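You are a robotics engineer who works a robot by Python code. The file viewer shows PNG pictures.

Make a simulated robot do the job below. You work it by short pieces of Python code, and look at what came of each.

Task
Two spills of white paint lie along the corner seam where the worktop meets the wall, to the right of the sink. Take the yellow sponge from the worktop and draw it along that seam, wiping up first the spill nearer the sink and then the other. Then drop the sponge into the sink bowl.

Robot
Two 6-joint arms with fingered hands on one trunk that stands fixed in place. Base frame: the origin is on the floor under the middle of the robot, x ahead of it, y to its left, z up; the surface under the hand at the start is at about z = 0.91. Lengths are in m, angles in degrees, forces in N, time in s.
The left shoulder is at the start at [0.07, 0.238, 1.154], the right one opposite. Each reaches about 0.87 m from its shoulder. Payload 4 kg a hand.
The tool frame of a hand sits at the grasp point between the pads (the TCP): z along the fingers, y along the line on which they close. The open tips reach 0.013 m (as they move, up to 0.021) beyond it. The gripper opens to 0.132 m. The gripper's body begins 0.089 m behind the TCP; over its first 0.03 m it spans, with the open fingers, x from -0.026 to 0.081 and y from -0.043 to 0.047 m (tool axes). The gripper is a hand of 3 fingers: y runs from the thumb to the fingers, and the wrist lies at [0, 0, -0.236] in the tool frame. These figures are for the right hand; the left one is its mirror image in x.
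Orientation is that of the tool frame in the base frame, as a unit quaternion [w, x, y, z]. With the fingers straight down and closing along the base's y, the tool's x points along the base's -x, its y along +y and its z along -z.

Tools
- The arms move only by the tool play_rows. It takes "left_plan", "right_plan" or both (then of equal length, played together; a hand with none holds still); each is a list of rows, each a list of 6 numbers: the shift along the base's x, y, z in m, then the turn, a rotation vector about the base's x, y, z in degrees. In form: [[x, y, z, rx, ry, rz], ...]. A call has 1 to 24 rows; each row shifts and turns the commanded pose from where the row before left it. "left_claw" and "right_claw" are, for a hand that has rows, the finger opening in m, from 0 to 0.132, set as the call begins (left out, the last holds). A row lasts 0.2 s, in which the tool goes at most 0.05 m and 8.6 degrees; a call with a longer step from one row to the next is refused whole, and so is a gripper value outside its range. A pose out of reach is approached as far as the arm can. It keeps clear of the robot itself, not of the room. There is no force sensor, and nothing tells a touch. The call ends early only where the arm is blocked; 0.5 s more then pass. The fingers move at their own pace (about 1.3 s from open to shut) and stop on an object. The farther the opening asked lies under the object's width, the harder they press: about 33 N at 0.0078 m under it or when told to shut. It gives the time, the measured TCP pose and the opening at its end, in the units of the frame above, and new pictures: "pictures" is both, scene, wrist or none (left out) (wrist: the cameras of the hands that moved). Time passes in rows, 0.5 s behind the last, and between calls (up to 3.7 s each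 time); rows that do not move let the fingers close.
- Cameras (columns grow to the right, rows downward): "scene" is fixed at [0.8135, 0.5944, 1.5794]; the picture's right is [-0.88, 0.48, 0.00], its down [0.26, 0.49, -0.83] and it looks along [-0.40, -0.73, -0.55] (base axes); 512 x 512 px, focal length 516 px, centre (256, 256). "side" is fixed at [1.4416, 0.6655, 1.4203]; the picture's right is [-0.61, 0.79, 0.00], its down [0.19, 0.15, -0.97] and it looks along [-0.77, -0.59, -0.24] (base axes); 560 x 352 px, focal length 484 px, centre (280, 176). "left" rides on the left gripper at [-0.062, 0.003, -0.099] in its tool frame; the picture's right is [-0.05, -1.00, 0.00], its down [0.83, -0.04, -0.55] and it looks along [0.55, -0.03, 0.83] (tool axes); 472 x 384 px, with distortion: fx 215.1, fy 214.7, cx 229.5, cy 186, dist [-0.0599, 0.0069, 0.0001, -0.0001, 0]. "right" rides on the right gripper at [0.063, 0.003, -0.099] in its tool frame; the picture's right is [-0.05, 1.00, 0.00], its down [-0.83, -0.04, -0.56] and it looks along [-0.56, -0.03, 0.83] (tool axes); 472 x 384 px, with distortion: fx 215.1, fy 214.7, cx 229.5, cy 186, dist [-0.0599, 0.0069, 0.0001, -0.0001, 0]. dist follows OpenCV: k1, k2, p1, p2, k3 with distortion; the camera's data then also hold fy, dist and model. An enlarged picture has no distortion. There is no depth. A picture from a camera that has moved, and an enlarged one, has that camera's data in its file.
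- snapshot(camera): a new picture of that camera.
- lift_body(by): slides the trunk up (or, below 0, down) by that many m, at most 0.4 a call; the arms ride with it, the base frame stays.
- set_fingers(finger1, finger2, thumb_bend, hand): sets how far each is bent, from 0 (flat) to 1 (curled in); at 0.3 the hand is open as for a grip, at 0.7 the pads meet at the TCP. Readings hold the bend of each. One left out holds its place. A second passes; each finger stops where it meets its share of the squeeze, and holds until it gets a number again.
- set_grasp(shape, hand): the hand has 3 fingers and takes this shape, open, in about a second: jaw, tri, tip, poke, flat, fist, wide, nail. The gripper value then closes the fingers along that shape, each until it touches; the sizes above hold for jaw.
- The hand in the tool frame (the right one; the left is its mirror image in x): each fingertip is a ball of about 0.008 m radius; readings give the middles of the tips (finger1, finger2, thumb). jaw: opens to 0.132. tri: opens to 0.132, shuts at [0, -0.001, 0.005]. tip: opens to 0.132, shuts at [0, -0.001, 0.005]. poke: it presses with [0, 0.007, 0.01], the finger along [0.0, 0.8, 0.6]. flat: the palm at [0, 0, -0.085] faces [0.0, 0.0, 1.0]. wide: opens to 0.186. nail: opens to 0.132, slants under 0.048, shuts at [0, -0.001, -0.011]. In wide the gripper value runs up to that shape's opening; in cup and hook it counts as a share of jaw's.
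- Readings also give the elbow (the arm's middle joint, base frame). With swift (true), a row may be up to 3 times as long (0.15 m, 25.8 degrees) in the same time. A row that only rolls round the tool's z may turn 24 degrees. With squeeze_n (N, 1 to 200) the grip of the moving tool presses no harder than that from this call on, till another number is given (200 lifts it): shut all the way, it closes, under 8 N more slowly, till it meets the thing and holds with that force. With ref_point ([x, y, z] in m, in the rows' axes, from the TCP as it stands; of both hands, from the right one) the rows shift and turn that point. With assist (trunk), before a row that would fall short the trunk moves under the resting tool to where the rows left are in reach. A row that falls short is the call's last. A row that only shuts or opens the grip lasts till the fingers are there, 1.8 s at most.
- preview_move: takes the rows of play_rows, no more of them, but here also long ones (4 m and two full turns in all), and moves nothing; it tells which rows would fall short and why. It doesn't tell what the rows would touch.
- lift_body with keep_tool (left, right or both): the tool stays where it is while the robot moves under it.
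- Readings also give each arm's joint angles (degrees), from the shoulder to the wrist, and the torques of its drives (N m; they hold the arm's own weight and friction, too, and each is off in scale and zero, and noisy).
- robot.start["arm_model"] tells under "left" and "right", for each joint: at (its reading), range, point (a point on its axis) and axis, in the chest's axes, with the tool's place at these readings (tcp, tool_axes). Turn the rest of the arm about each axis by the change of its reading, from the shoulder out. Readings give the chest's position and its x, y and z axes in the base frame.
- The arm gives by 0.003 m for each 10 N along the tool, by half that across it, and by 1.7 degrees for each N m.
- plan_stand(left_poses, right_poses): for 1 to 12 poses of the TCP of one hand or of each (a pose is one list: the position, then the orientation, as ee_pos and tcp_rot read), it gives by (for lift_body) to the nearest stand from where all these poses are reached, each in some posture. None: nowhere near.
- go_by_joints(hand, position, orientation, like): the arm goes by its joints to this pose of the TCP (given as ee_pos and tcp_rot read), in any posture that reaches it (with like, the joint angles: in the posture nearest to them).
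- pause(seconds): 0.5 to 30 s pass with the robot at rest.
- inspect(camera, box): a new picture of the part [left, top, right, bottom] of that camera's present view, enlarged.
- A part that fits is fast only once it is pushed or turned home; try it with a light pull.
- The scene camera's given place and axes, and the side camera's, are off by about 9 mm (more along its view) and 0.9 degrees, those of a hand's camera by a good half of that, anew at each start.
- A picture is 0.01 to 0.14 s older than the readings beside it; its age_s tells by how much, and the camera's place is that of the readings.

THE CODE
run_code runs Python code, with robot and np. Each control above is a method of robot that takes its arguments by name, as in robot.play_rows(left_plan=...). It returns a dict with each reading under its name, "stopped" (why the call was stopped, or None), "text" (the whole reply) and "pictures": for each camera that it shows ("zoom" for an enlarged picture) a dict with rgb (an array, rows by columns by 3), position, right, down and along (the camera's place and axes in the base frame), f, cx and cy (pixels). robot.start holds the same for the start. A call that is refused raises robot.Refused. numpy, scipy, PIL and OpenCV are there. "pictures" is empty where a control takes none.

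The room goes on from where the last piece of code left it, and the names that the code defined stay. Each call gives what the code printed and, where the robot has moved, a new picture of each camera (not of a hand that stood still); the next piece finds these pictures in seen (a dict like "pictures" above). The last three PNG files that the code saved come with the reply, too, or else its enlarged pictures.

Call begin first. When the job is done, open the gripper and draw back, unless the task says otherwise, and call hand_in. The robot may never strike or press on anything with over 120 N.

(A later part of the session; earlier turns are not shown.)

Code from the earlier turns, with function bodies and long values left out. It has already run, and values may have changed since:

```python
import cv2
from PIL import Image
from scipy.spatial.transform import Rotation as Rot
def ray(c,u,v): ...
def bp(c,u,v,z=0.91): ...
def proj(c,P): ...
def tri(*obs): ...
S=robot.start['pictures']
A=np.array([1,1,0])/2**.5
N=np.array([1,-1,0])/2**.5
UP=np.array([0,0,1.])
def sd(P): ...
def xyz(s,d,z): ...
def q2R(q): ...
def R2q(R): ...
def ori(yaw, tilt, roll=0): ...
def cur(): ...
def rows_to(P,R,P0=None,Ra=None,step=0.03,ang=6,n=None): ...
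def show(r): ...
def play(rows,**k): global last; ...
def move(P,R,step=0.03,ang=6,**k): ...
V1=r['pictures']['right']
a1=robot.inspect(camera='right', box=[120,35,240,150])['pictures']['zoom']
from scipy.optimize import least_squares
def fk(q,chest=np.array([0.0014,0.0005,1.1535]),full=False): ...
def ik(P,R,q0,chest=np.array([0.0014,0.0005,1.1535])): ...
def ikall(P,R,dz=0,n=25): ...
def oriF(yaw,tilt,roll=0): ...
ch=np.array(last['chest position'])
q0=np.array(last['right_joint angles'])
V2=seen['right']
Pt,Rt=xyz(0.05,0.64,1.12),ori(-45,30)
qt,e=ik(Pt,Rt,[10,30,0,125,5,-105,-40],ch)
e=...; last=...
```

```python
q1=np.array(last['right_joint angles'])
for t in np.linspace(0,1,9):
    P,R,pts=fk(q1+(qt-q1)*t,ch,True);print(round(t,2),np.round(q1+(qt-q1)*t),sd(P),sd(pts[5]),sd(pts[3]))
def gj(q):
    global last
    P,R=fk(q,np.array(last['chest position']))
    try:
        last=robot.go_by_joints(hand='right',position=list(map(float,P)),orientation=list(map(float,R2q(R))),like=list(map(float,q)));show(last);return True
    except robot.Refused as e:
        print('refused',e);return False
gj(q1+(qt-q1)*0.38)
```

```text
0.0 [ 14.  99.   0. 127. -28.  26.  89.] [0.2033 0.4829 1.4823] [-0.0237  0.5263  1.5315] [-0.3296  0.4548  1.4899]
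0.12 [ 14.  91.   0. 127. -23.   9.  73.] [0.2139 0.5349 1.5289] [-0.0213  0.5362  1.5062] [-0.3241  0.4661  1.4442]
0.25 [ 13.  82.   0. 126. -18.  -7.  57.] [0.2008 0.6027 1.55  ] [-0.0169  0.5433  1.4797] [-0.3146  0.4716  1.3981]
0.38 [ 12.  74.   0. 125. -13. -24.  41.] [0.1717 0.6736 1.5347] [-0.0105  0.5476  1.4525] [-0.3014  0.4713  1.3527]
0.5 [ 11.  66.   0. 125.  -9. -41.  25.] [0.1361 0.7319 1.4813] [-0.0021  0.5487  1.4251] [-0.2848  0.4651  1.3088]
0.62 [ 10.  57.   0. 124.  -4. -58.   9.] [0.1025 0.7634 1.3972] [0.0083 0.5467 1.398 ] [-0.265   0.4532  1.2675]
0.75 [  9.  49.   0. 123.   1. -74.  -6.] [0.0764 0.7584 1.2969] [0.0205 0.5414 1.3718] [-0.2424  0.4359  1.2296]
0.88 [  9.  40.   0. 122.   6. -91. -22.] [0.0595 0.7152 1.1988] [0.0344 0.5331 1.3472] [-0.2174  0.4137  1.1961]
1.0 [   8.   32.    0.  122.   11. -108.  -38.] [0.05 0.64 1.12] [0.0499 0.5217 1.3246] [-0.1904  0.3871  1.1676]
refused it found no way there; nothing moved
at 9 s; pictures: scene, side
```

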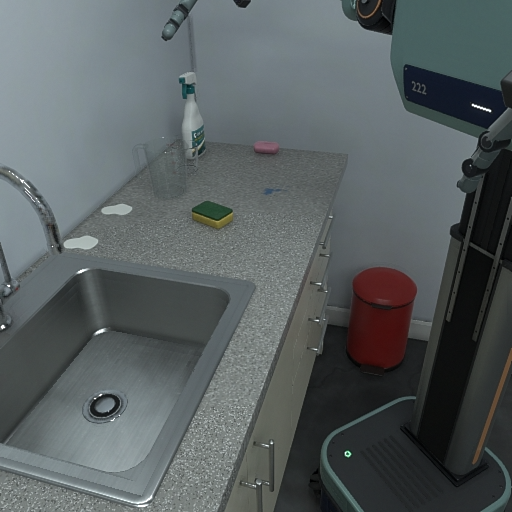

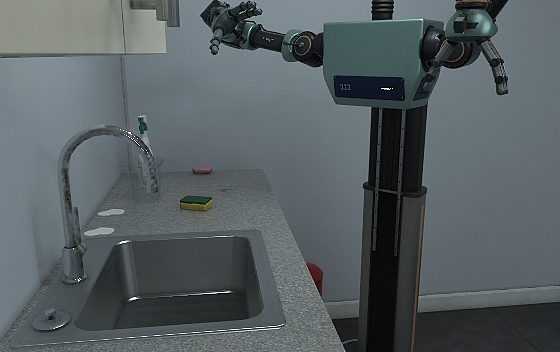

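```python
def jrows(qa,qb,n):
    c=np.array(last['chest position']);ps=[fk(qa+(qb-qa)*t,c) for t in np.linspace(0,1,n+1)]
    return [list(map(float,np.r_[b[0]-a[0],(b[1]*a[1].inv()).as_rotvec(degrees=True)])) for a,b in zip(ps,ps[1:])]
rows=jrows(q1,qt,24)
print(np.abs(np.array(rows)).max(0))
r=robot.preview_move(right_plan=rows);print(r['text']);print({k:v for k,v in r.items() if k not in('text','pictures')})
```

```text
[0.0216 0.024  0.0341 3.6645 8.0734 6.1823]
every row is in reach
right fingertips at the last pose, as now bent (base frame): [[0.533, -0.359, 1.108], [0.547, -0.373, 1.12], [0.434, -0.471, 1.115]]
{'stopped': None, 'every row is in reach': '', 'right fingertips at the last pose, as now bent (base frame)': [[0.533, -0.359, 1.108], [0.547, -0.373, 1.12], [0.434, -0.471, 1.115]]}
at 9 s; pictures: scene, side
```

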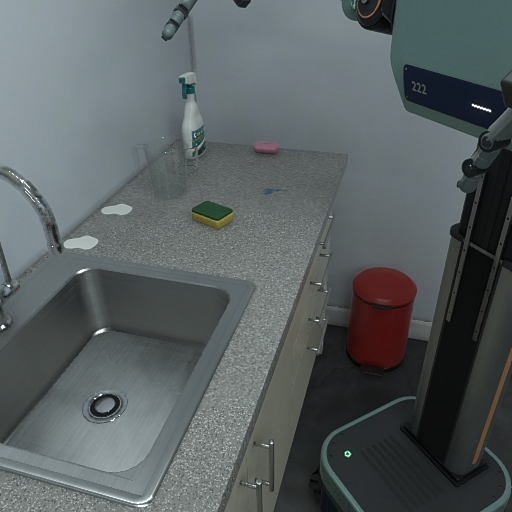

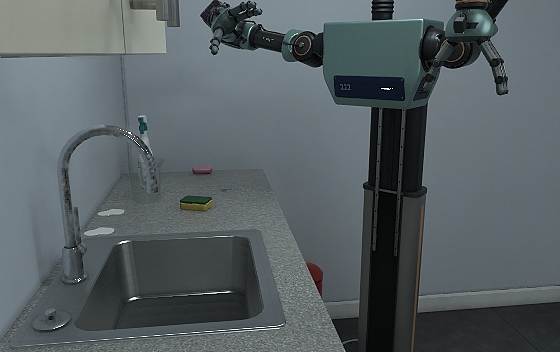

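```python
qm=q1+(qt-q1)*0.45
rows=jrows(q1,qm,16)
play(rows);print(qm)
```

```text
t 13.2 stop None sd [0.1524 0.7092 1.5054] yaw,roll,tilt [ 15.5  41.9 113.8] gap 0.1322
  q [11.7, 68.7, 0.0, 125.2, -10.5, -34.4, 31.4] tq [8.82, 9.95, 0.48, 1.46, -0.43, 0.35, 0.0] elbow [-0.291   0.4633  1.3237] chest z 1.4318
[ 11.469   68.9876   0.     124.8716 -10.5123 -34.2155  31.6228]
at 13 s; pictures: scene, right, side
```

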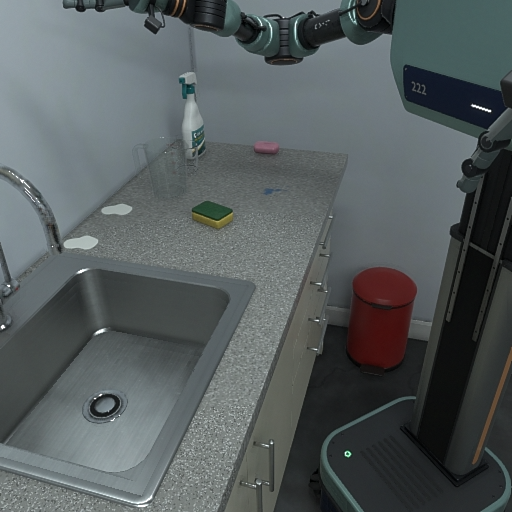

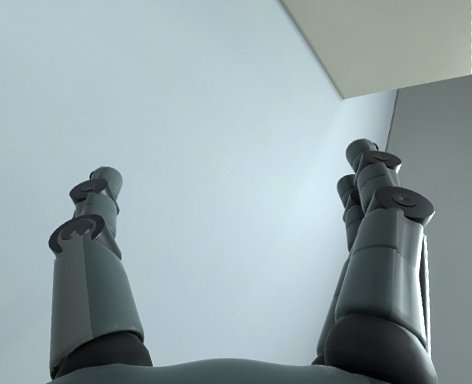

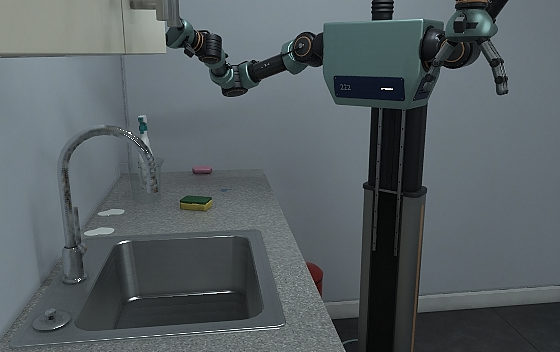

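```python
q2=np.array(last['right_joint angles'])
r=play(jrows(q2,qt,18))
views=[S['right'],V1,V2]
def grab():
    p=robot.snapshot(camera='right')['pictures']['right'];views.append(p);return p
if not r['stopped']:
    grab()
    for P,R in [(xyz(0.03,0.72,1.04),ori(-45,25)),(xyz(0.02,0.76,1.0),ori(-45,25))]:
        rows=rows_to(P,R);print(robot.preview_move(right_plan=rows)['text'])
        r=play(rows)
        if r['stopped']:break
        grab()
```

```text
t 17.3 stop None sd [0.047  0.637  1.1158] yaw,roll,tilt [-44.9  -0.2  29.8] gap 0.1322
  q [7.0, 33.1, 0.0, 122.1, 11.9, -107.3, -37.3] tq [8.98, 6.85, 0.35, 4.61, -0.28, 0.32, 0.05] elbow [-0.1949  0.3876  1.1722] chest z 1.4325
every row is in reach
right fingertips at the last pose, as now bent (base frame): [[0.58, -0.431, 1.031], [0.596, -0.446, 1.041], [0.482, -0.543, 1.037]]
t 18.6 stop None sd [0.0322 0.7238 1.0393] yaw,roll,tilt [-45.   -0.4  24.8] gap 0.1322
  q [12.0, 35.2, 0.0, 96.9, 17.4, -90.9, -44.0] tq [10.56, 8.48, 0.27, 5.17, -0.37, 0.43, 0.02] elbow [-0.1912  0.405   1.1815] chest z 1.4336
every row is in reach
right fingertips at the last pose, as now bent (base frame): [[0.597, -0.465, 0.992], [0.613, -0.48, 1.002], [0.499, -0.577, 0.998]]
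t 20.2 stop None sd [0.0203 0.7596 1.001 ] yaw,roll,tilt [-45.1   0.1  25.3] gap 0.1322
  q [14.1, 34.8, 0.0, 85.3, 17.4, -81.2, -47.8] tq [10.93, 8.16, 0.38, 5.47, -0.27, 0.38, 0.05] elbow [-0.1833  0.4134  1.1856] chest z 1.4335
at 20 s; pictures: scene, right, side
```

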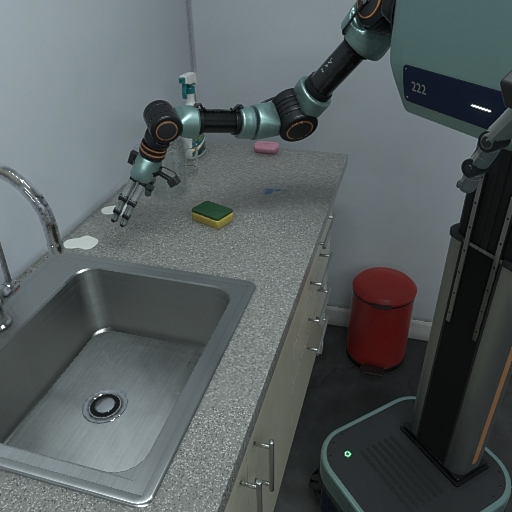

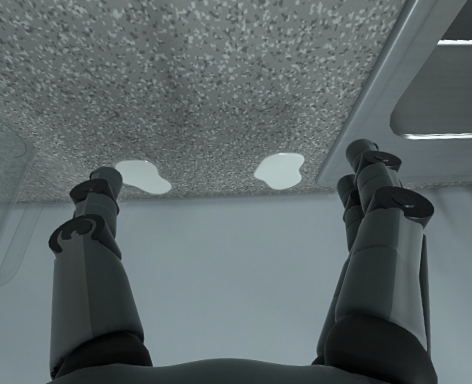

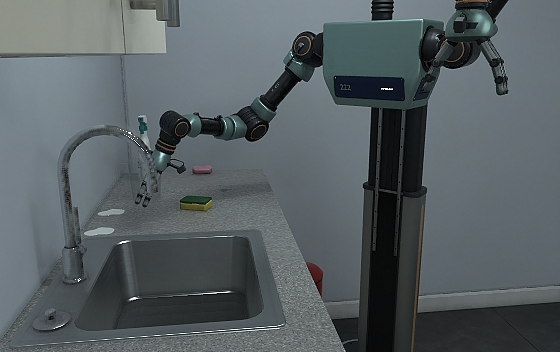

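```python
for P,R in [(xyz(0.0,0.77,0.985),ori(-45,8)),(xyz(0.02,0.66,1.0),ori(-70,8))]:
    rows=rows_to(P,R);t=robot.preview_move(right_plan=rows)['text']
    if not t.startswith('every'): print(t);break
    r=play(rows)
    if r['stopped']:break
    grab()
res=0.001
ss=np.arange(-0.35,0.15,res);dd=np.arange(0.40,0.97,res)
def projN(c,P):
    q=P-c['position'];w=q@c['along'];x=q@c['right']/w;y=q@c['down']/w
    r2=x*x+y*y
    if c.get('dist') is not None:
        k=c['dist'];s=1+k[0]*r2+k[1]*r2*r2;x=x*s;y=y*s
    u=c['cx']+c['f']*x;v=c['cy']+c.get('fy',c['f'])*y
    bad=(w<=0.01)|(r2>3);u=np.where(bad,-100,u);v=np.where(bad,-100,v)
    return u,v
def top(c,z=0.91,ss=ss,dd=dd,img=None):
    Sg,Dg=np.meshgrid(ss,dd);P=Sg[...,None]*A+Dg[...,None]*N+z*UP
    u,v=projN(c,P)
    return cv2.remap(c['rgb'] if img is None else img,u.astype(np.float32),v.astype(np.float32),cv2.INTER_LINEAR)
T=[top(v) for v in views]
Image.fromarray(np.vstack([np.hstack(T[:4]),np.hstack(T[4:8])])).save('tops.png')
```

```text
t 21.3 stop None sd [-0.0006  0.77    0.9847] yaw,roll,tilt [-45.    0.1   7.8] gap 0.1322
  q [27.5, 35.8, 0.0, 63.9, 27.7, -88.7, -60.1] tq [12.86, 9.13, 0.43, 5.27, -0.16, 0.34, 0.03] elbow [-0.1469  0.4542  1.2177] chest z 1.4335
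t 22.8 stop None sd [0.0192 0.6582 1.0021] yaw,roll,tilt [-70.2  -0.4   8.3] gap 0.1322
  q [11.9, 33.6, 0.0, 94.0, 26.1, -102.8, -19.5] tq [11.11, 7.28, 0.25, 4.51, -0.04, 0.16, -0.06] elbow [-0.1835  0.4021  1.1782] chest z 1.4328
at 23 s; pictures: scene, right, side, tops.png
```

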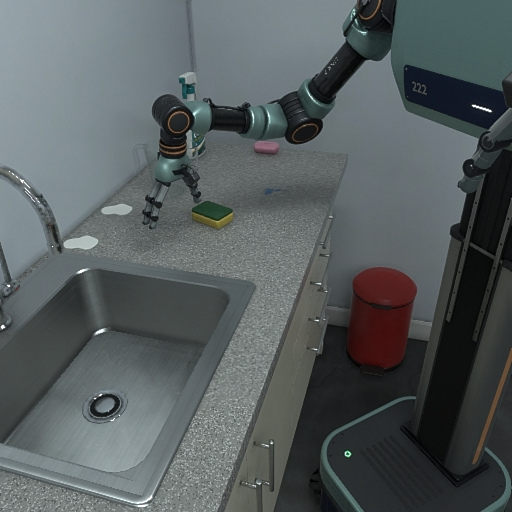

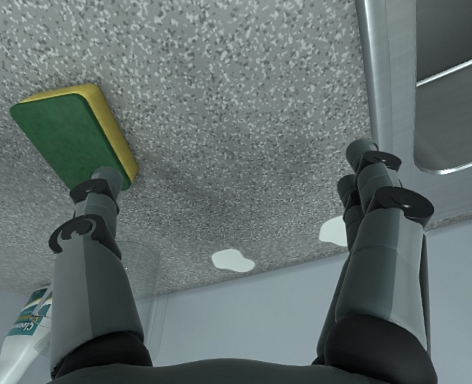

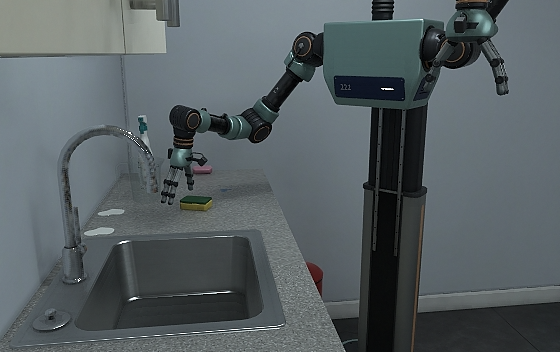

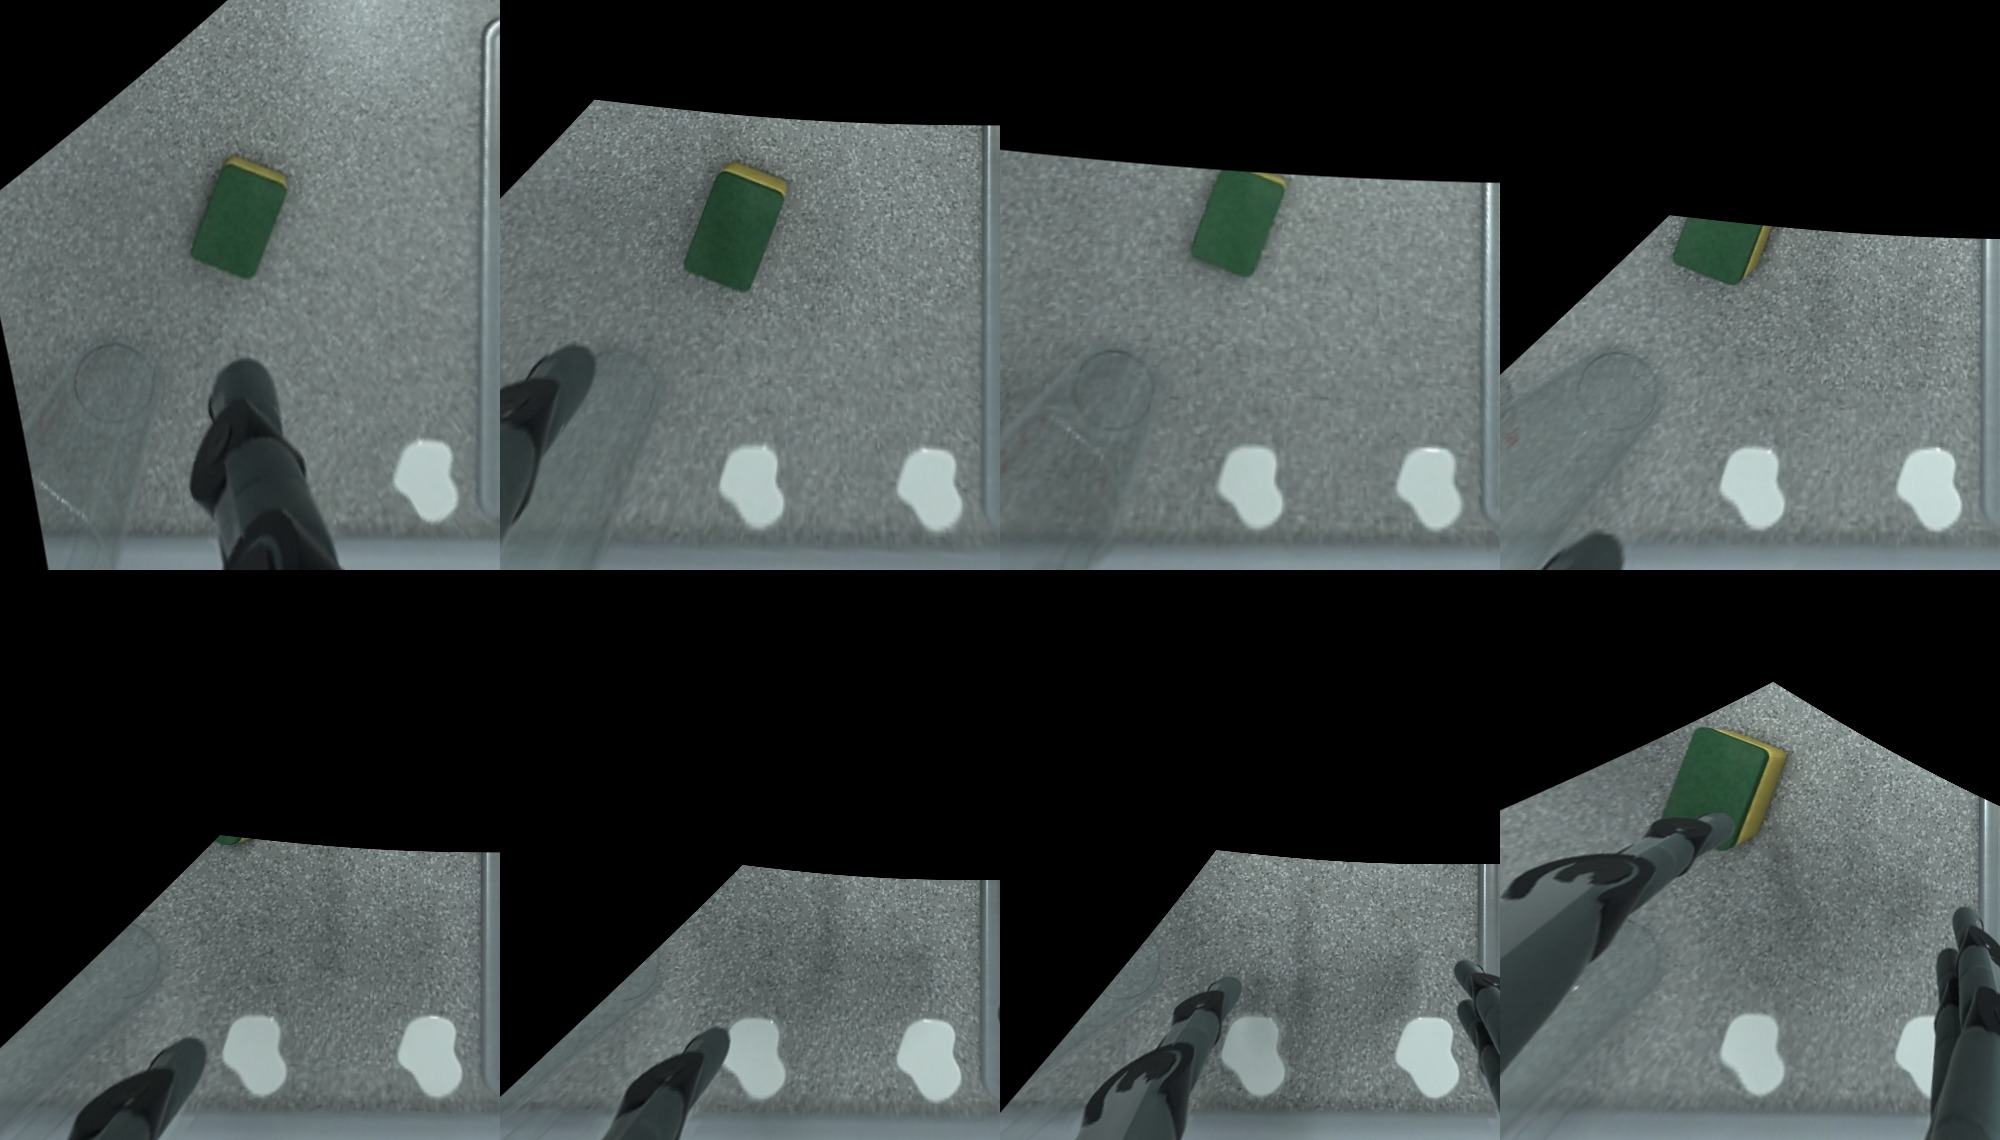

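```python
def hp(im):
    g=cv2.cvtColor(im,cv2.COLOR_RGB2GRAY).astype(np.float32);return cv2.GaussianBlur(g,(0,0),1.2)-cv2.GaussianBlur(g,(0,0),5)
H=[hp(t) for t in T]
def valid(t):
    t=t.astype(int);g=t.mean(2);return cv2.erode(((cv2.blur(g,(5,5))>75)&(np.abs(t[...,0]-t[...,1])<22)).astype(np.uint8),np.ones((5,5)))
Vm=[valid(t) for t in T]
obs=[];w=20;m=14
for i in range(len(T)):
  for j in range(i+1,len(T)):
    n=0
    for r_ in range(60,500,30):
      for c_ in range(180,450,30):
        if Vm[i][r_-w:r_+w,c_-w:c_+w].min()==0 or Vm[j][r_-w-5:r_+w+5,c_-w-5:c_+w+5].min()==0: continue
        cc=cv2.matchTemplate(H[j][r_-w-m:r_+w+m,c_-w-m:c_+w+m],H[i][r_-w:r_+w,c_-w:c_+w],cv2.TM_CCOEFF_NORMED)
        y,x=np.unravel_index(cc.argmax(),cc.shape)
        if cc.max()<0.55 or min(x,y)==0 or max(x,y)==2*m: continue
        dx=(cc[y,x-1]-cc[y,x+1])/(2*(cc[y,x-1]-2*cc[y,x]+cc[y,x+1]));dy=(cc[y-1,x]-cc[y+1,x])/(2*(cc[y-1,x]-2*cc[y,x]+cc[y+1,x]))
        Pi=xyz(ss[c_],dd[r_],.91);Pj=xyz(ss[c_]+(x+dx-m)*res,dd[r_]+(y+dy-m)*res,.91)
        def cam(c,P): q=P-c['position'];return np.array([q@c['right'],q@c['down'],q@c['along']])
        obs.append((i,j,cam(views[i],Pi),cam(views[j],Pj)));n+=1
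print(len(obs))
I=np.array([o[0] for o in obs]);J=np.array([o[1] for o in obs]);Di=np.array([o[2] for o in obs]);Dj=np.array([o[3] for o in obs])
RC=np.array([np.c_[v['right'],v['down'],v['along']] for v in views]);PC=np.array([v['position'] for v in views])
def hit(x,I,D):
    dR=Rot.from_rotvec(x[:3]).as_matrix();o=PC[I]+RC[I]@x[3:6];d=np.einsum('nij,nj->ni',RC[I],D@dR.T)
    return o+d*((x[6]-o[:,2])/d[:,2])[:,None]
def f(x): return np.r_[((hit(x,I,Di)-hit(x,J,Dj))[:,:2]/0.001).ravel()/3,x[:3]/0.009,x[3:6]/0.004]
x0=np.r_[np.zeros(6),.91];s=least_squares(f,x0,loss='soft_l1');X=s.x
print(np.degrees(X[:3]),X[3:],np.std(f(x0)[:-6])*3,np.std(f(X)[:-6])*3,np.sqrt(np.diag(np.linalg.inv(s.jac.T@s.jac))))
```

```text
1270
[-0.1952  0.2039 -0.242 ] [-0.004   0.0016 -0.0066  0.9132] 2.7194242675220592 1.1814728210501653 [0.0004 0.0006 0.0006 0.0003 0.0004 0.0003 0.0005]
at 23 s; pictures: none, as the robot has not moved
```

```python
def corr(c):
    c=dict(c);Rc=np.c_[c['right'],c['down'],c['along']]
    # mount correction is expressed in the axes of the unzoomed camera
    c['position']=np.array(c['position'])+Rc@X[3:6];R2=Rc@Rot.from_rotvec(X[:3]).as_matrix()
    c['right'],c['down'],c['along']=R2.T;return c
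print(a1['along'],V1['along'])
ZT=X[6]
CV=[corr(v) for v in views]
def grid(im,ss,dd,k=1,stepm=0.02):
    im=cv2.resize(im,None,fx=k,fy=k,interpolation=cv2.INTER_CUBIC).copy();r=(ss[1]-ss[0])/k
    for v in np.arange(np.ceil(ss[0]/stepm),ss[-1]/stepm)*stepm:
        x=int((v-ss[0])/r);cv2.line(im,(x,0),(x,8),(255,0,0),1);cv2.putText(im,f'{v*100:.0f}',(x-8,20),0,0.35,(255,255,0))
    for v in np.arange(np.ceil(dd[0]/stepm),dd[-1]/stepm)*stepm:
        y=int((v-dd[0])/r);cv2.line(im,(0,y),(8,y),(255,0,0),1);cv2.putText(im,f'{v*100:.0f}',(10,y+4),0,0.35,(255,255,0))
    return im
s2=np.arange(-0.3,0.16,0.0005);d2=np.arange(0.72,0.97,0.0005)
Image.fromarray(np.vstack([grid(top(CV[i],ZT,s2,d2),s2,d2) for i in (3,6)])).save('t2.png')
for i in (1,3,4,5,6,7):
    t=top(CV[i],ZT,s2,d2).astype(float);b=(t[...,2]-t[...,0])[:,520:720].mean(1);g=t.mean(2)[:,520:720].mean(1)
    k=np.argmax(np.diff(cv2.GaussianBlur(b[:,None],(0,0),3)[:,0])[400:480])+400
    msk=(t.mean(2)>165).astype(np.uint8);msk=cv2.morphologyEx(msk,cv2.MORPH_OPEN,np.ones((9,9)))
    n,l,st,ce=cv2.connectedComponentsWithStats(msk)
    print(i,'seam',round(d2[k],4),[(np.round([s2[a[0]],s2[a[0]+a[2]-1],d2[a[1]],d2[a[1]+a[3]-1]],3).tolist()) for a in st[1:] if a[4]>3000])
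a4=robot.inspect(camera='right', box=[0,70,160,200])['pictures']['zoom']
Image.fromarray(a4['rgb']).save('a4.png')
```

```text
[ 0.5495 -0.5911 -0.5905] [ 0.5495 -0.5911 -0.5905]
1 seam 0.9465 [[-0.133, -0.069, 0.847, 0.929], [0.047, 0.111, 0.848, 0.93]]
3 seam 0.9435 [[0.044, 0.109, 0.845, 0.929], [-0.134, -0.07, 0.846, 0.928]]
4 seam 0.941 [[0.046, 0.109, 0.844, 0.925], [-0.131, -0.069, 0.846, 0.924]]
5 seam 0.944 [[0.045, 0.109, 0.846, 0.929], [-0.13, -0.07, 0.848, 0.927]]
6 seam 0.9435 [[0.044, 0.108, 0.847, 0.928]]
7 seam 0.945 [[-0.134, -0.07, 0.846, 0.928], [0.045, 0.084, 0.846, 0.927]]
at 23 s; pictures: t2.png, a4.png
```

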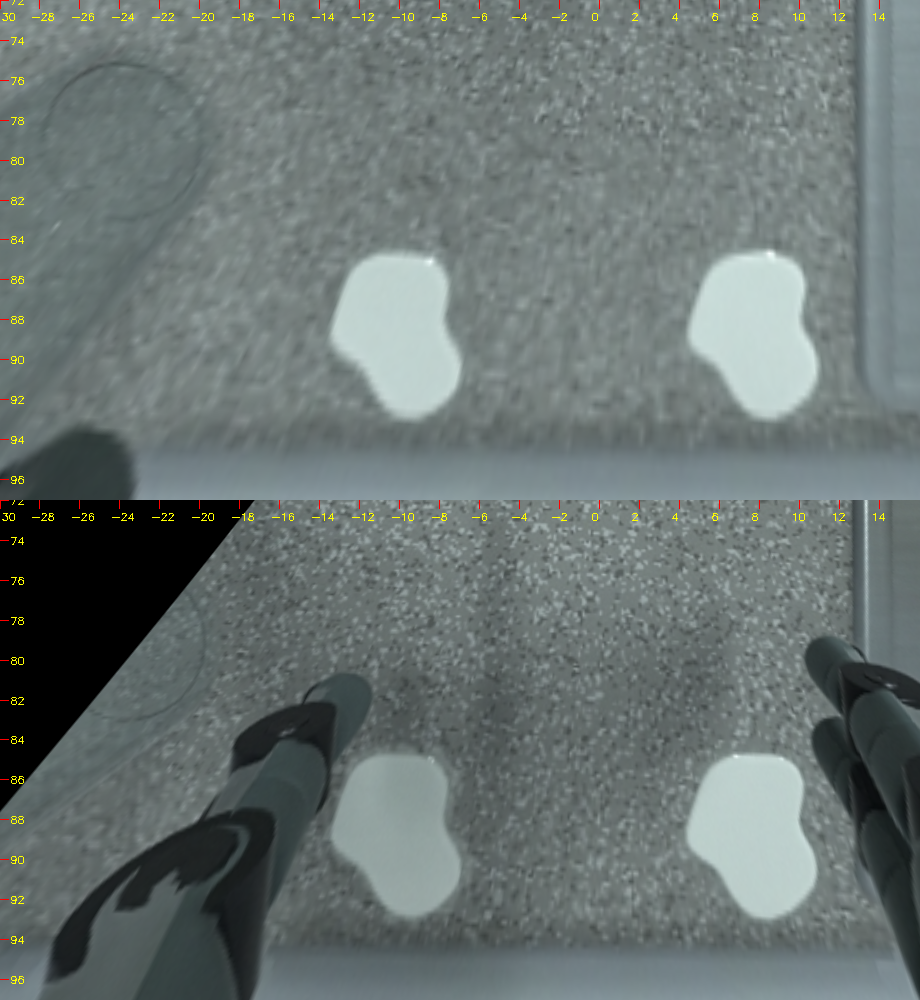

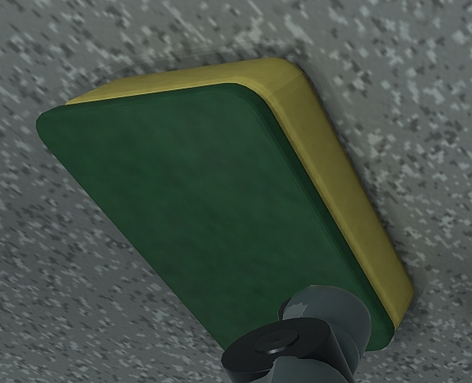

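```python
s3=np.arange(-0.2,0.0,0.0004);d3=np.arange(0.52,0.70,0.0004)
ims=[]
for z in (0.938,0.943,0.948):
  row=[]
  for c in (CV[0],corr(a1),CV[2],CV[7]):
    t=top(c,z,s3,d3);ti=t.astype(int)
    g=((ti[...,1]-ti[...,0]>18)&(ti[...,1]-ti[...,2]>8)).astype(np.uint8);g=cv2.morphologyEx(g,cv2.MORPH_OPEN,np.ones((5,5)))
    cn=max(cv2.findContours(g,cv2.RETR_EXTERNAL,cv2.CHAIN_APPROX_NONE)[0],key=len);(cx,cy),(w_,h_),an=cv2.minAreaRect(cn)
    print(z,round(s3[0]+cx*.0004,4),round(d3[0]+cy*.0004,4),round(w_*.0004,4),round(h_*.0004,4),round(an,1));row.append(grid(t,s3,d3))
  ims.append(np.hstack(row))
Image.fromarray(ims[1]).save('t3.png')
```

```text
0.938 -0.1121 0.6137 0.0656 0.0962 20.8
0.938 -0.1129 0.6145 0.0658 0.0992 20.6
0.938 -0.1136 0.612 0.0668 0.097 20.4
0.938 -0.1157 0.6117 0.0697 0.0977 21.3
0.943 -0.1116 0.6113 0.0647 0.0949 20.8
0.943 -0.1113 0.6113 0.0644 0.0972 20.7
0.943 -0.1129 0.6106 0.0662 0.0962 20.4
0.943 -0.1103 0.6109 0.0675 0.0947 21.2
0.948 -0.1111 0.6089 0.0639 0.0937 20.7
0.948 -0.1098 0.6081 0.0631 0.095 20.7
0.948 -0.1124 0.6091 0.0657 0.0952 20.6
0.948 -0.105 0.61 0.0652 0.0916 21.2
at 23 s; pictures: t3.png
```

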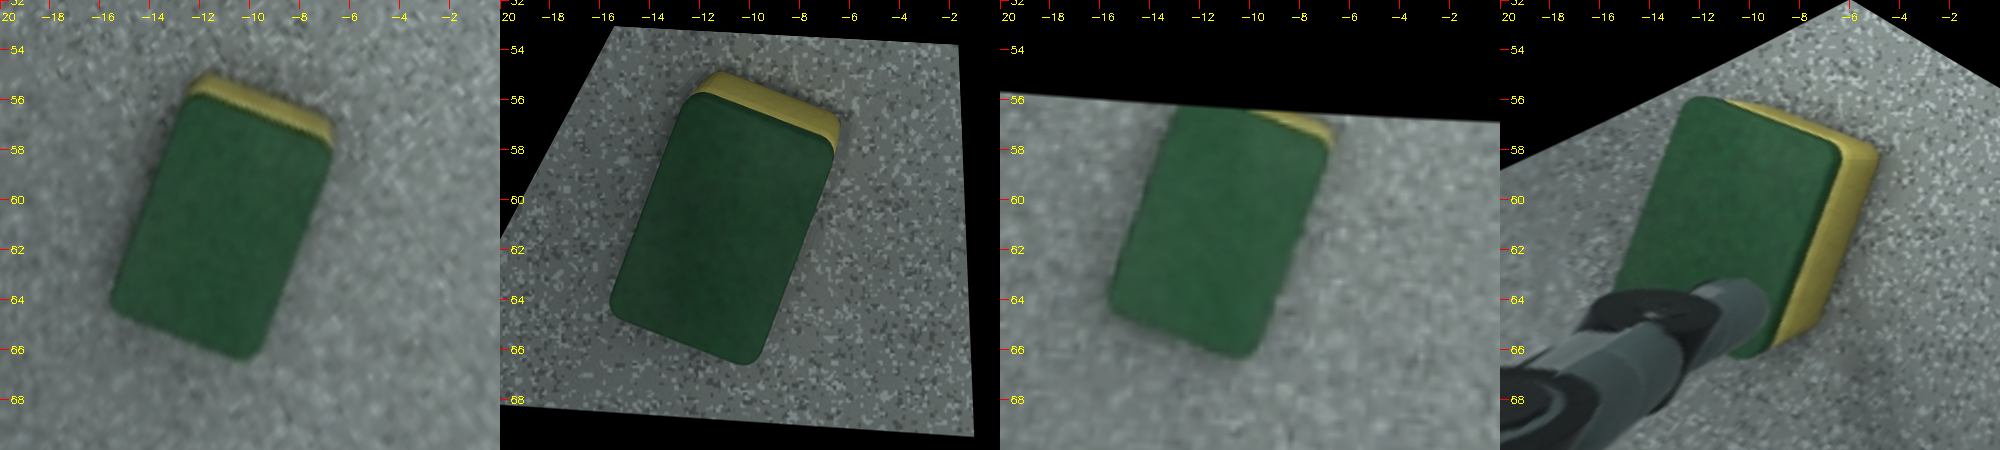

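```python
def tips(r=None):
    r=r or last;P=np.array(r['right_ee_pos']);R=q2R(r['right_tcp_rot'])
    return np.array([sd(P+R.apply(t)) for t in r['right_fingertips']])
Rg=ori(-65.7,30);Pg=xyz(-0.109,0.605,0.9435)
rows=rows_to(Pg+0.05*UP,Rg,step=0.02,ang=4)
print(robot.preview_move(right_plan=rows+rows_to(Pg,Rg,Pg+0.05*UP,Rg))['text'])
r=play(rows+[[0]*6]*2,right_claw=0.10)
print(r['right_fingertips']);print(tips())
```

```text
every row is in reach
right fingertips at the last pose, as now bent (base frame): [[0.417, -0.468, 0.933], [0.425, -0.487, 0.945], [0.285, -0.538, 0.939]]
t 24.8 stop None sd [-0.1087  0.6054  0.9922] yaw,roll,tilt [-65.9  -0.1  29.9] gap 0.0986
  q [-29.0, 59.9, 0.0, 120.8, 20.2, -81.6, 7.7] tq [4.51, 8.55, 0.44, 3.13, -0.37, 0.02, -0.07] elbow [-0.3533  0.3728  1.2774] chest z 1.4328
[[0.0114, 0.0578, 0.0053], [-0.0117, 0.0577, 0.0047], [0.0005, -0.0593, 0.0037]]
[[-0.0521  0.6192  0.9818]
 [-0.0592  0.6376  0.9938]
 [-0.1646  0.5856  0.9889]]
at 25 s; pictures: scene, right, side
```

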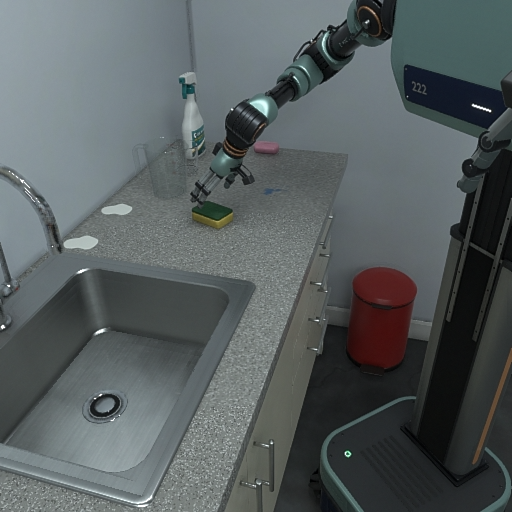

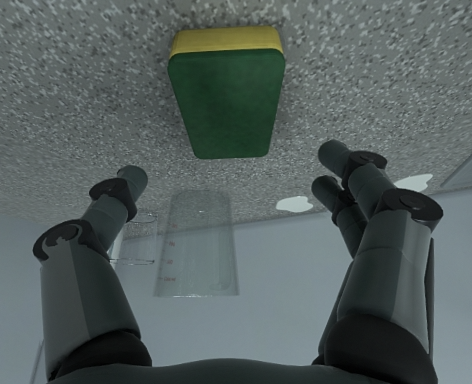

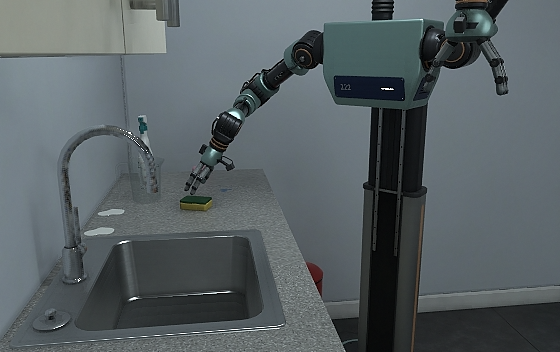

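```python
V9=corr(seen['right'])
o,dv=ray(V9,196,296);
for z in (1.04,1.05,1.06): print(z,sd(o+dv*(z-o[2])/dv[2]),sd(bp(V9,154,295,z)),sd(bp(V9,239,294,z)))
Pg=xyz(-0.1105,0.6085,0.9365)
r=play(rows_to(Pg+0.012*UP,Rg,step=0.012)+[[0]*6],right_claw=0.086)
print(r['right_fingertips']);print(tips())
r=play(rows_to(Pg,Rg,step=0.004)+[[0]*6])
print(tips())
g1=robot.inspect(camera='side', box=[165,165,235,220])
g2=robot.inspect(camera='scene', box=[170,165,260,245])
```

```text
1.04 [0.224  0.0129 1.04  ] [ 0.4757 -0.1331  1.04  ] [ 0.1815 -0.1634  1.04  ]
1.05 [-0.0448  0.4608  1.05  ] [-0.0235  0.4484  1.05  ] [-0.0484  0.4458  1.05  ]
1.06 [-0.3136  0.9086  1.06  ] [-0.5227  1.03    1.06  ] [-0.2783  1.0551  1.06  ]
t 25.9 stop None sd [-0.11    0.6093  0.9486] yaw,roll,tilt [-65.1   0.3  30.1] gap 0.0855
  q [-26.3, 48.0, 0.0, 113.9, 11.9, -78.3, -1.2] tq [3.0, 8.75, 0.37, 4.18, -0.49, 0.27, 0.03] elbow [-0.3354  0.3385  1.2281] chest z 1.4316
[[0.0119, 0.051, 0.0053], [-0.0119, 0.0498, 0.0045], [-0.0011, -0.0515, 0.0036]]
[[-0.0594  0.6197  0.9383]
 [-0.0675  0.6382  0.9509]
 [-0.1592  0.5942  0.9458]]
t 27.0 stop None sd [-0.1098  0.6092  0.9384] yaw,roll,tilt [-65.8   0.3  30.1] gap 0.0854
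  q [-25.3, 45.1, 0.0, 112.0, 10.0, -77.7, -2.8] tq [3.73, 7.84, 0.17, 4.42, -0.54, 0.27, -0.03] elbow [-0.3299  0.3301  1.2156] chest z 1.4316
[[-0.0582  0.6203  0.9287]
 [-0.0673  0.6394  0.9407]
 [-0.1589  0.5935  0.9356]]
at 27 s; pictures: scene, right, side, 053_zoom.png, 054_zoom.png
```

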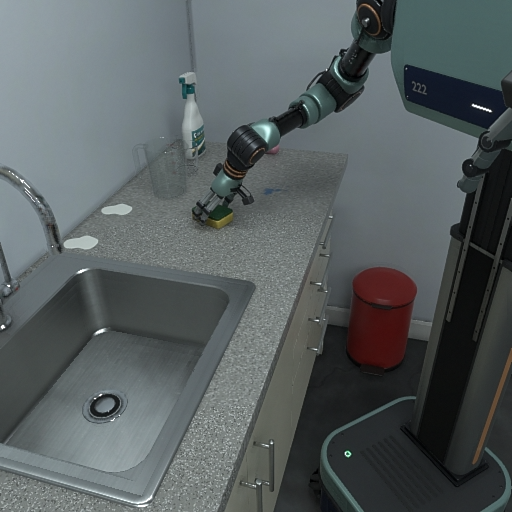

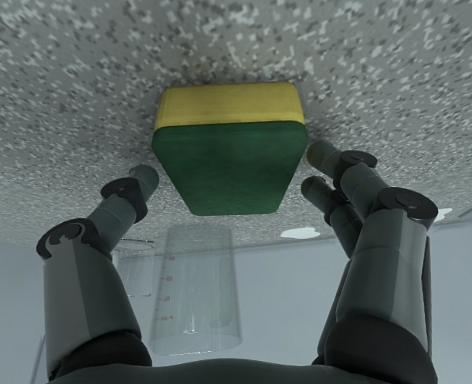

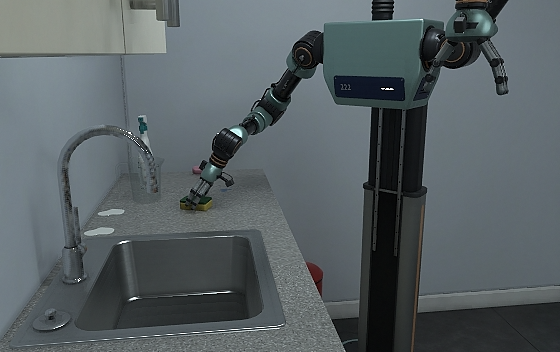

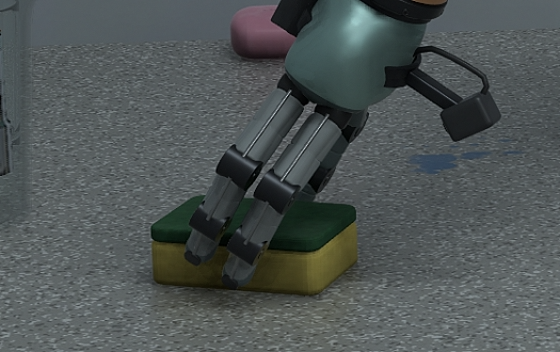

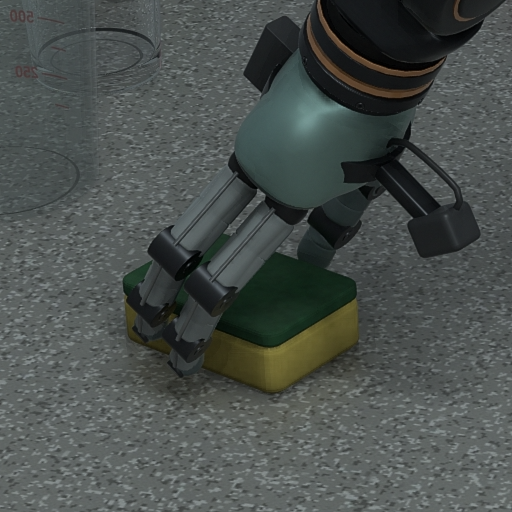

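```python
r=play([list(-0.002*UP-0.0005*A)+[0,0,0]]+[[0]*6]);print(tips())
r=play([[0]*6]*5,right_claw=0.0,squeeze_n=25)
print(r['right_fingertips'],r['right_bend']);print(tips())
g1=robot.inspect(camera='side', box=[165,165,235,220])
G0=robot.snapshot(camera='right')['pictures']['right'];Pgr,Rgr=cur()
```

```text
t 27.6 stop None sd [-0.1109  0.6097  0.9364] yaw,roll,tilt [-65.7   0.2  30.1] gap 0.0854
  q [-25.3, 44.9, 0.0, 111.6, 9.7, -77.2, -3.0] tq [3.38, 7.64, 0.4, 3.84, -0.53, 0.28, -0.05] elbow [-0.3279  0.3279  1.216 ] chest z 1.4315
[[-0.0593  0.6208  0.9267]
 [-0.0684  0.6399  0.9387]
 [-0.1601  0.5941  0.9336]]
t 30.1 stop None sd [-0.1109  0.6097  0.9365] yaw,roll,tilt [-65.8   0.3  30.1] gap 0.0499
  q [-25.3, 44.9, 0.0, 111.6, 9.8, -77.3, -3.0] tq [3.11, 8.01, 0.46, 4.2, -0.41, 0.14, -0.05] elbow [-0.3279  0.3279  1.216 ] chest z 1.4315
[[0.0115, 0.0259, 0.006], [-0.0129, 0.0246, 0.0063], [-0.0007, -0.0425, 0.0036]] [0.59, 0.6, 0.5]
[[-0.0842  0.6124  0.9257]
 [-0.093   0.6318  0.9376]
 [-0.1515  0.5969  0.9335]]
at 30 s; pictures: scene, right, side, 058_zoom.png
```

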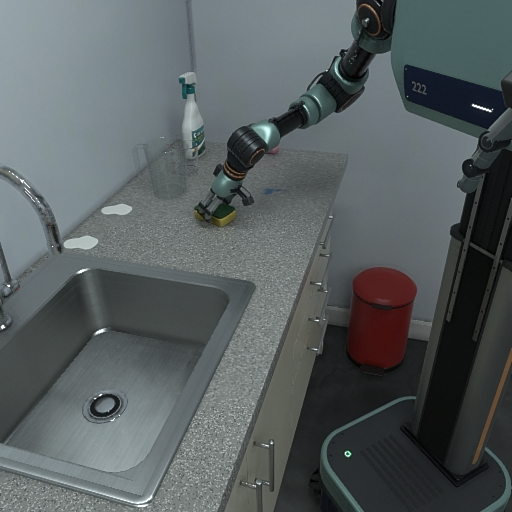

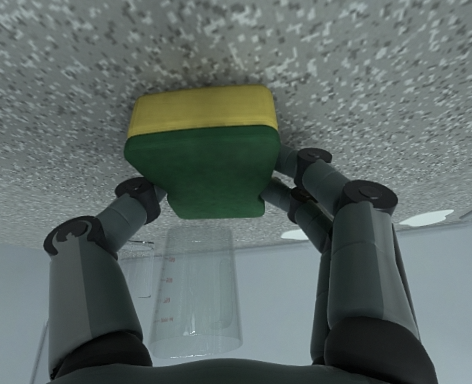

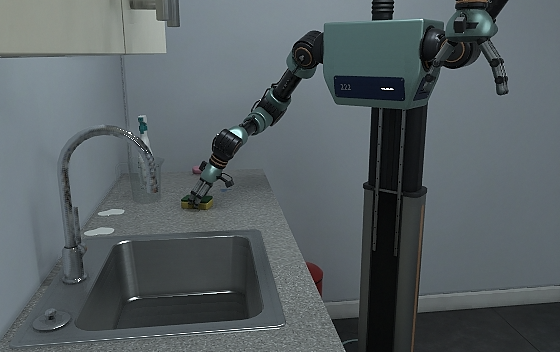

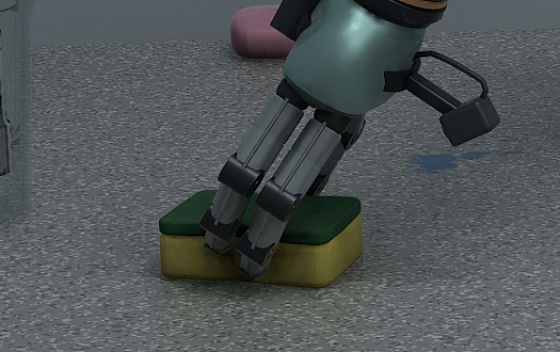

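```python
b0=robot.inspect(camera='right', box=[100,60,320,240])['pictures']['zoom']
P,R=cur()
r=play(rows_to(P+0.04*UP,R,step=0.008)+[[0]*6]);print(r['right_fingertips'])
b1=robot.inspect(camera='right', box=[100,60,320,240])['pictures']['zoom']
g1=robot.inspect(camera='side', box=[165,155,235,210])
```

```text
t 32.0 stop None sd [-0.1119  0.6094  0.9761] yaw,roll,tilt [-65.8   0.3  30.1] gap 0.0334
  q [-28.2, 55.6, 0.0, 118.0, 17.1, -80.2, 4.6] tq [4.22, 8.3, 0.25, 3.21, -0.53, 0.1, -0.04] elbow [-0.348   0.3644  1.2569] chest z 1.4316
[[0.0129, 0.007, 0.0081], [-0.0115, 0.0071, 0.007], [-0.0006, -0.0519, 0.0042]]
at 32 s; pictures: scene, right, side, 061_zoom.png, 063_zoom.png, 064_zoom.png
```

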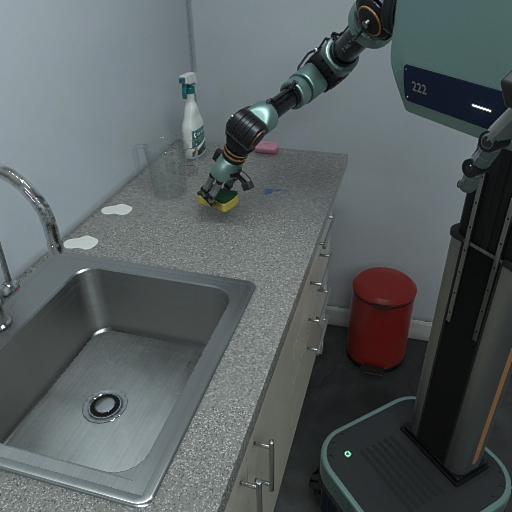

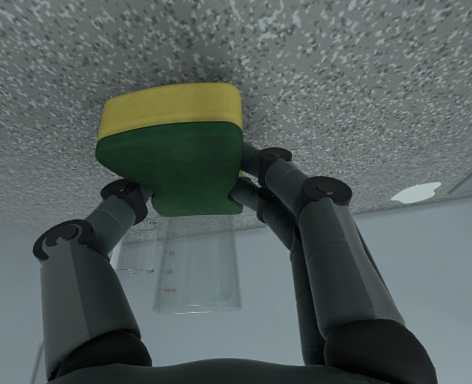

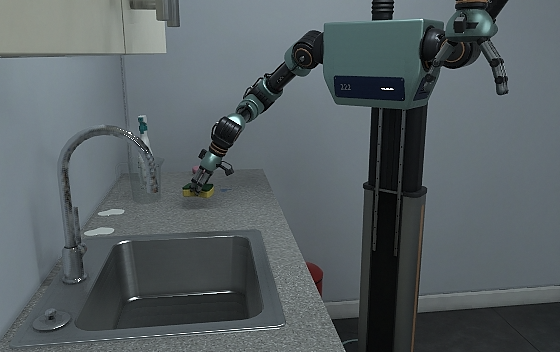

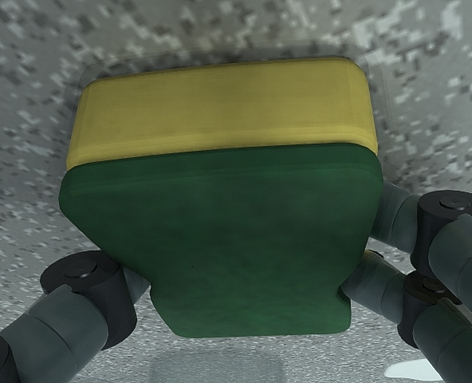

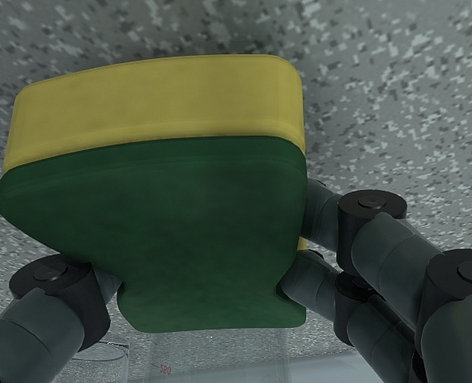

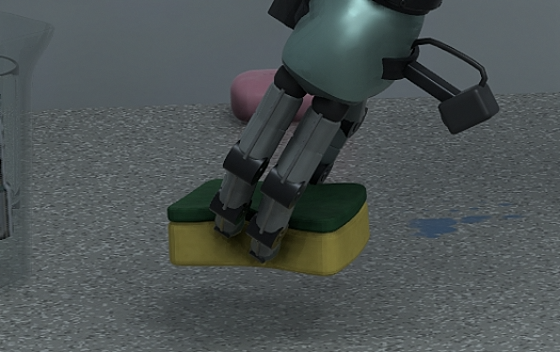

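```python
last=robot.pause(seconds=2);show(last);print(last['right_fingertips'],last['right_bend'])
G1=robot.snapshot(camera='right')['pictures']['right'];P1,R1=cur()
s4=np.arange(-0.22,-0.02,0.0004);d4=np.arange(0.52,0.70,0.0004)
dzz=P1[2]-Pgr[2]
Image.fromarray(np.hstack([grid(top(corr(G0),0.944,s4,d4),s4,d4),grid(top(corr(G1),0.944+dzz,s4,d4),s4,d4),grid(top(corr(G0),ZT+.002,s4,d4),s4,d4),grid(top(corr(G1),ZT+.002+dzz,s4,d4),s4,d4)])).save('t4.png')
g2=robot.inspect(camera='scene', box=[180,160,260,230])
Image.fromarray(g2['pictures']['zoom']['rgb']).save('g2.png')
```

```text
t 34.0 stop None sd [-0.1119  0.6095  0.976 ] yaw,roll,tilt [-65.8   0.3  30.1] gap 0.0132
  q [-28.2, 55.6, 0.0, 118.0, 17.1, -80.2, 4.5] tq [3.72, 8.83, 0.38, 3.62, -0.46, 0.12, -0.04] elbow [-0.348   0.3644  1.2569] chest z 1.4315
[[0.0113, -0.0032, 0.004], [-0.012, -0.0109, 0.0], [0.0006, -0.0253, 0.0019]] [0.74, 0.78, 0.57]
at 34 s; pictures: scene, right, side, t4.png, g2.png
```

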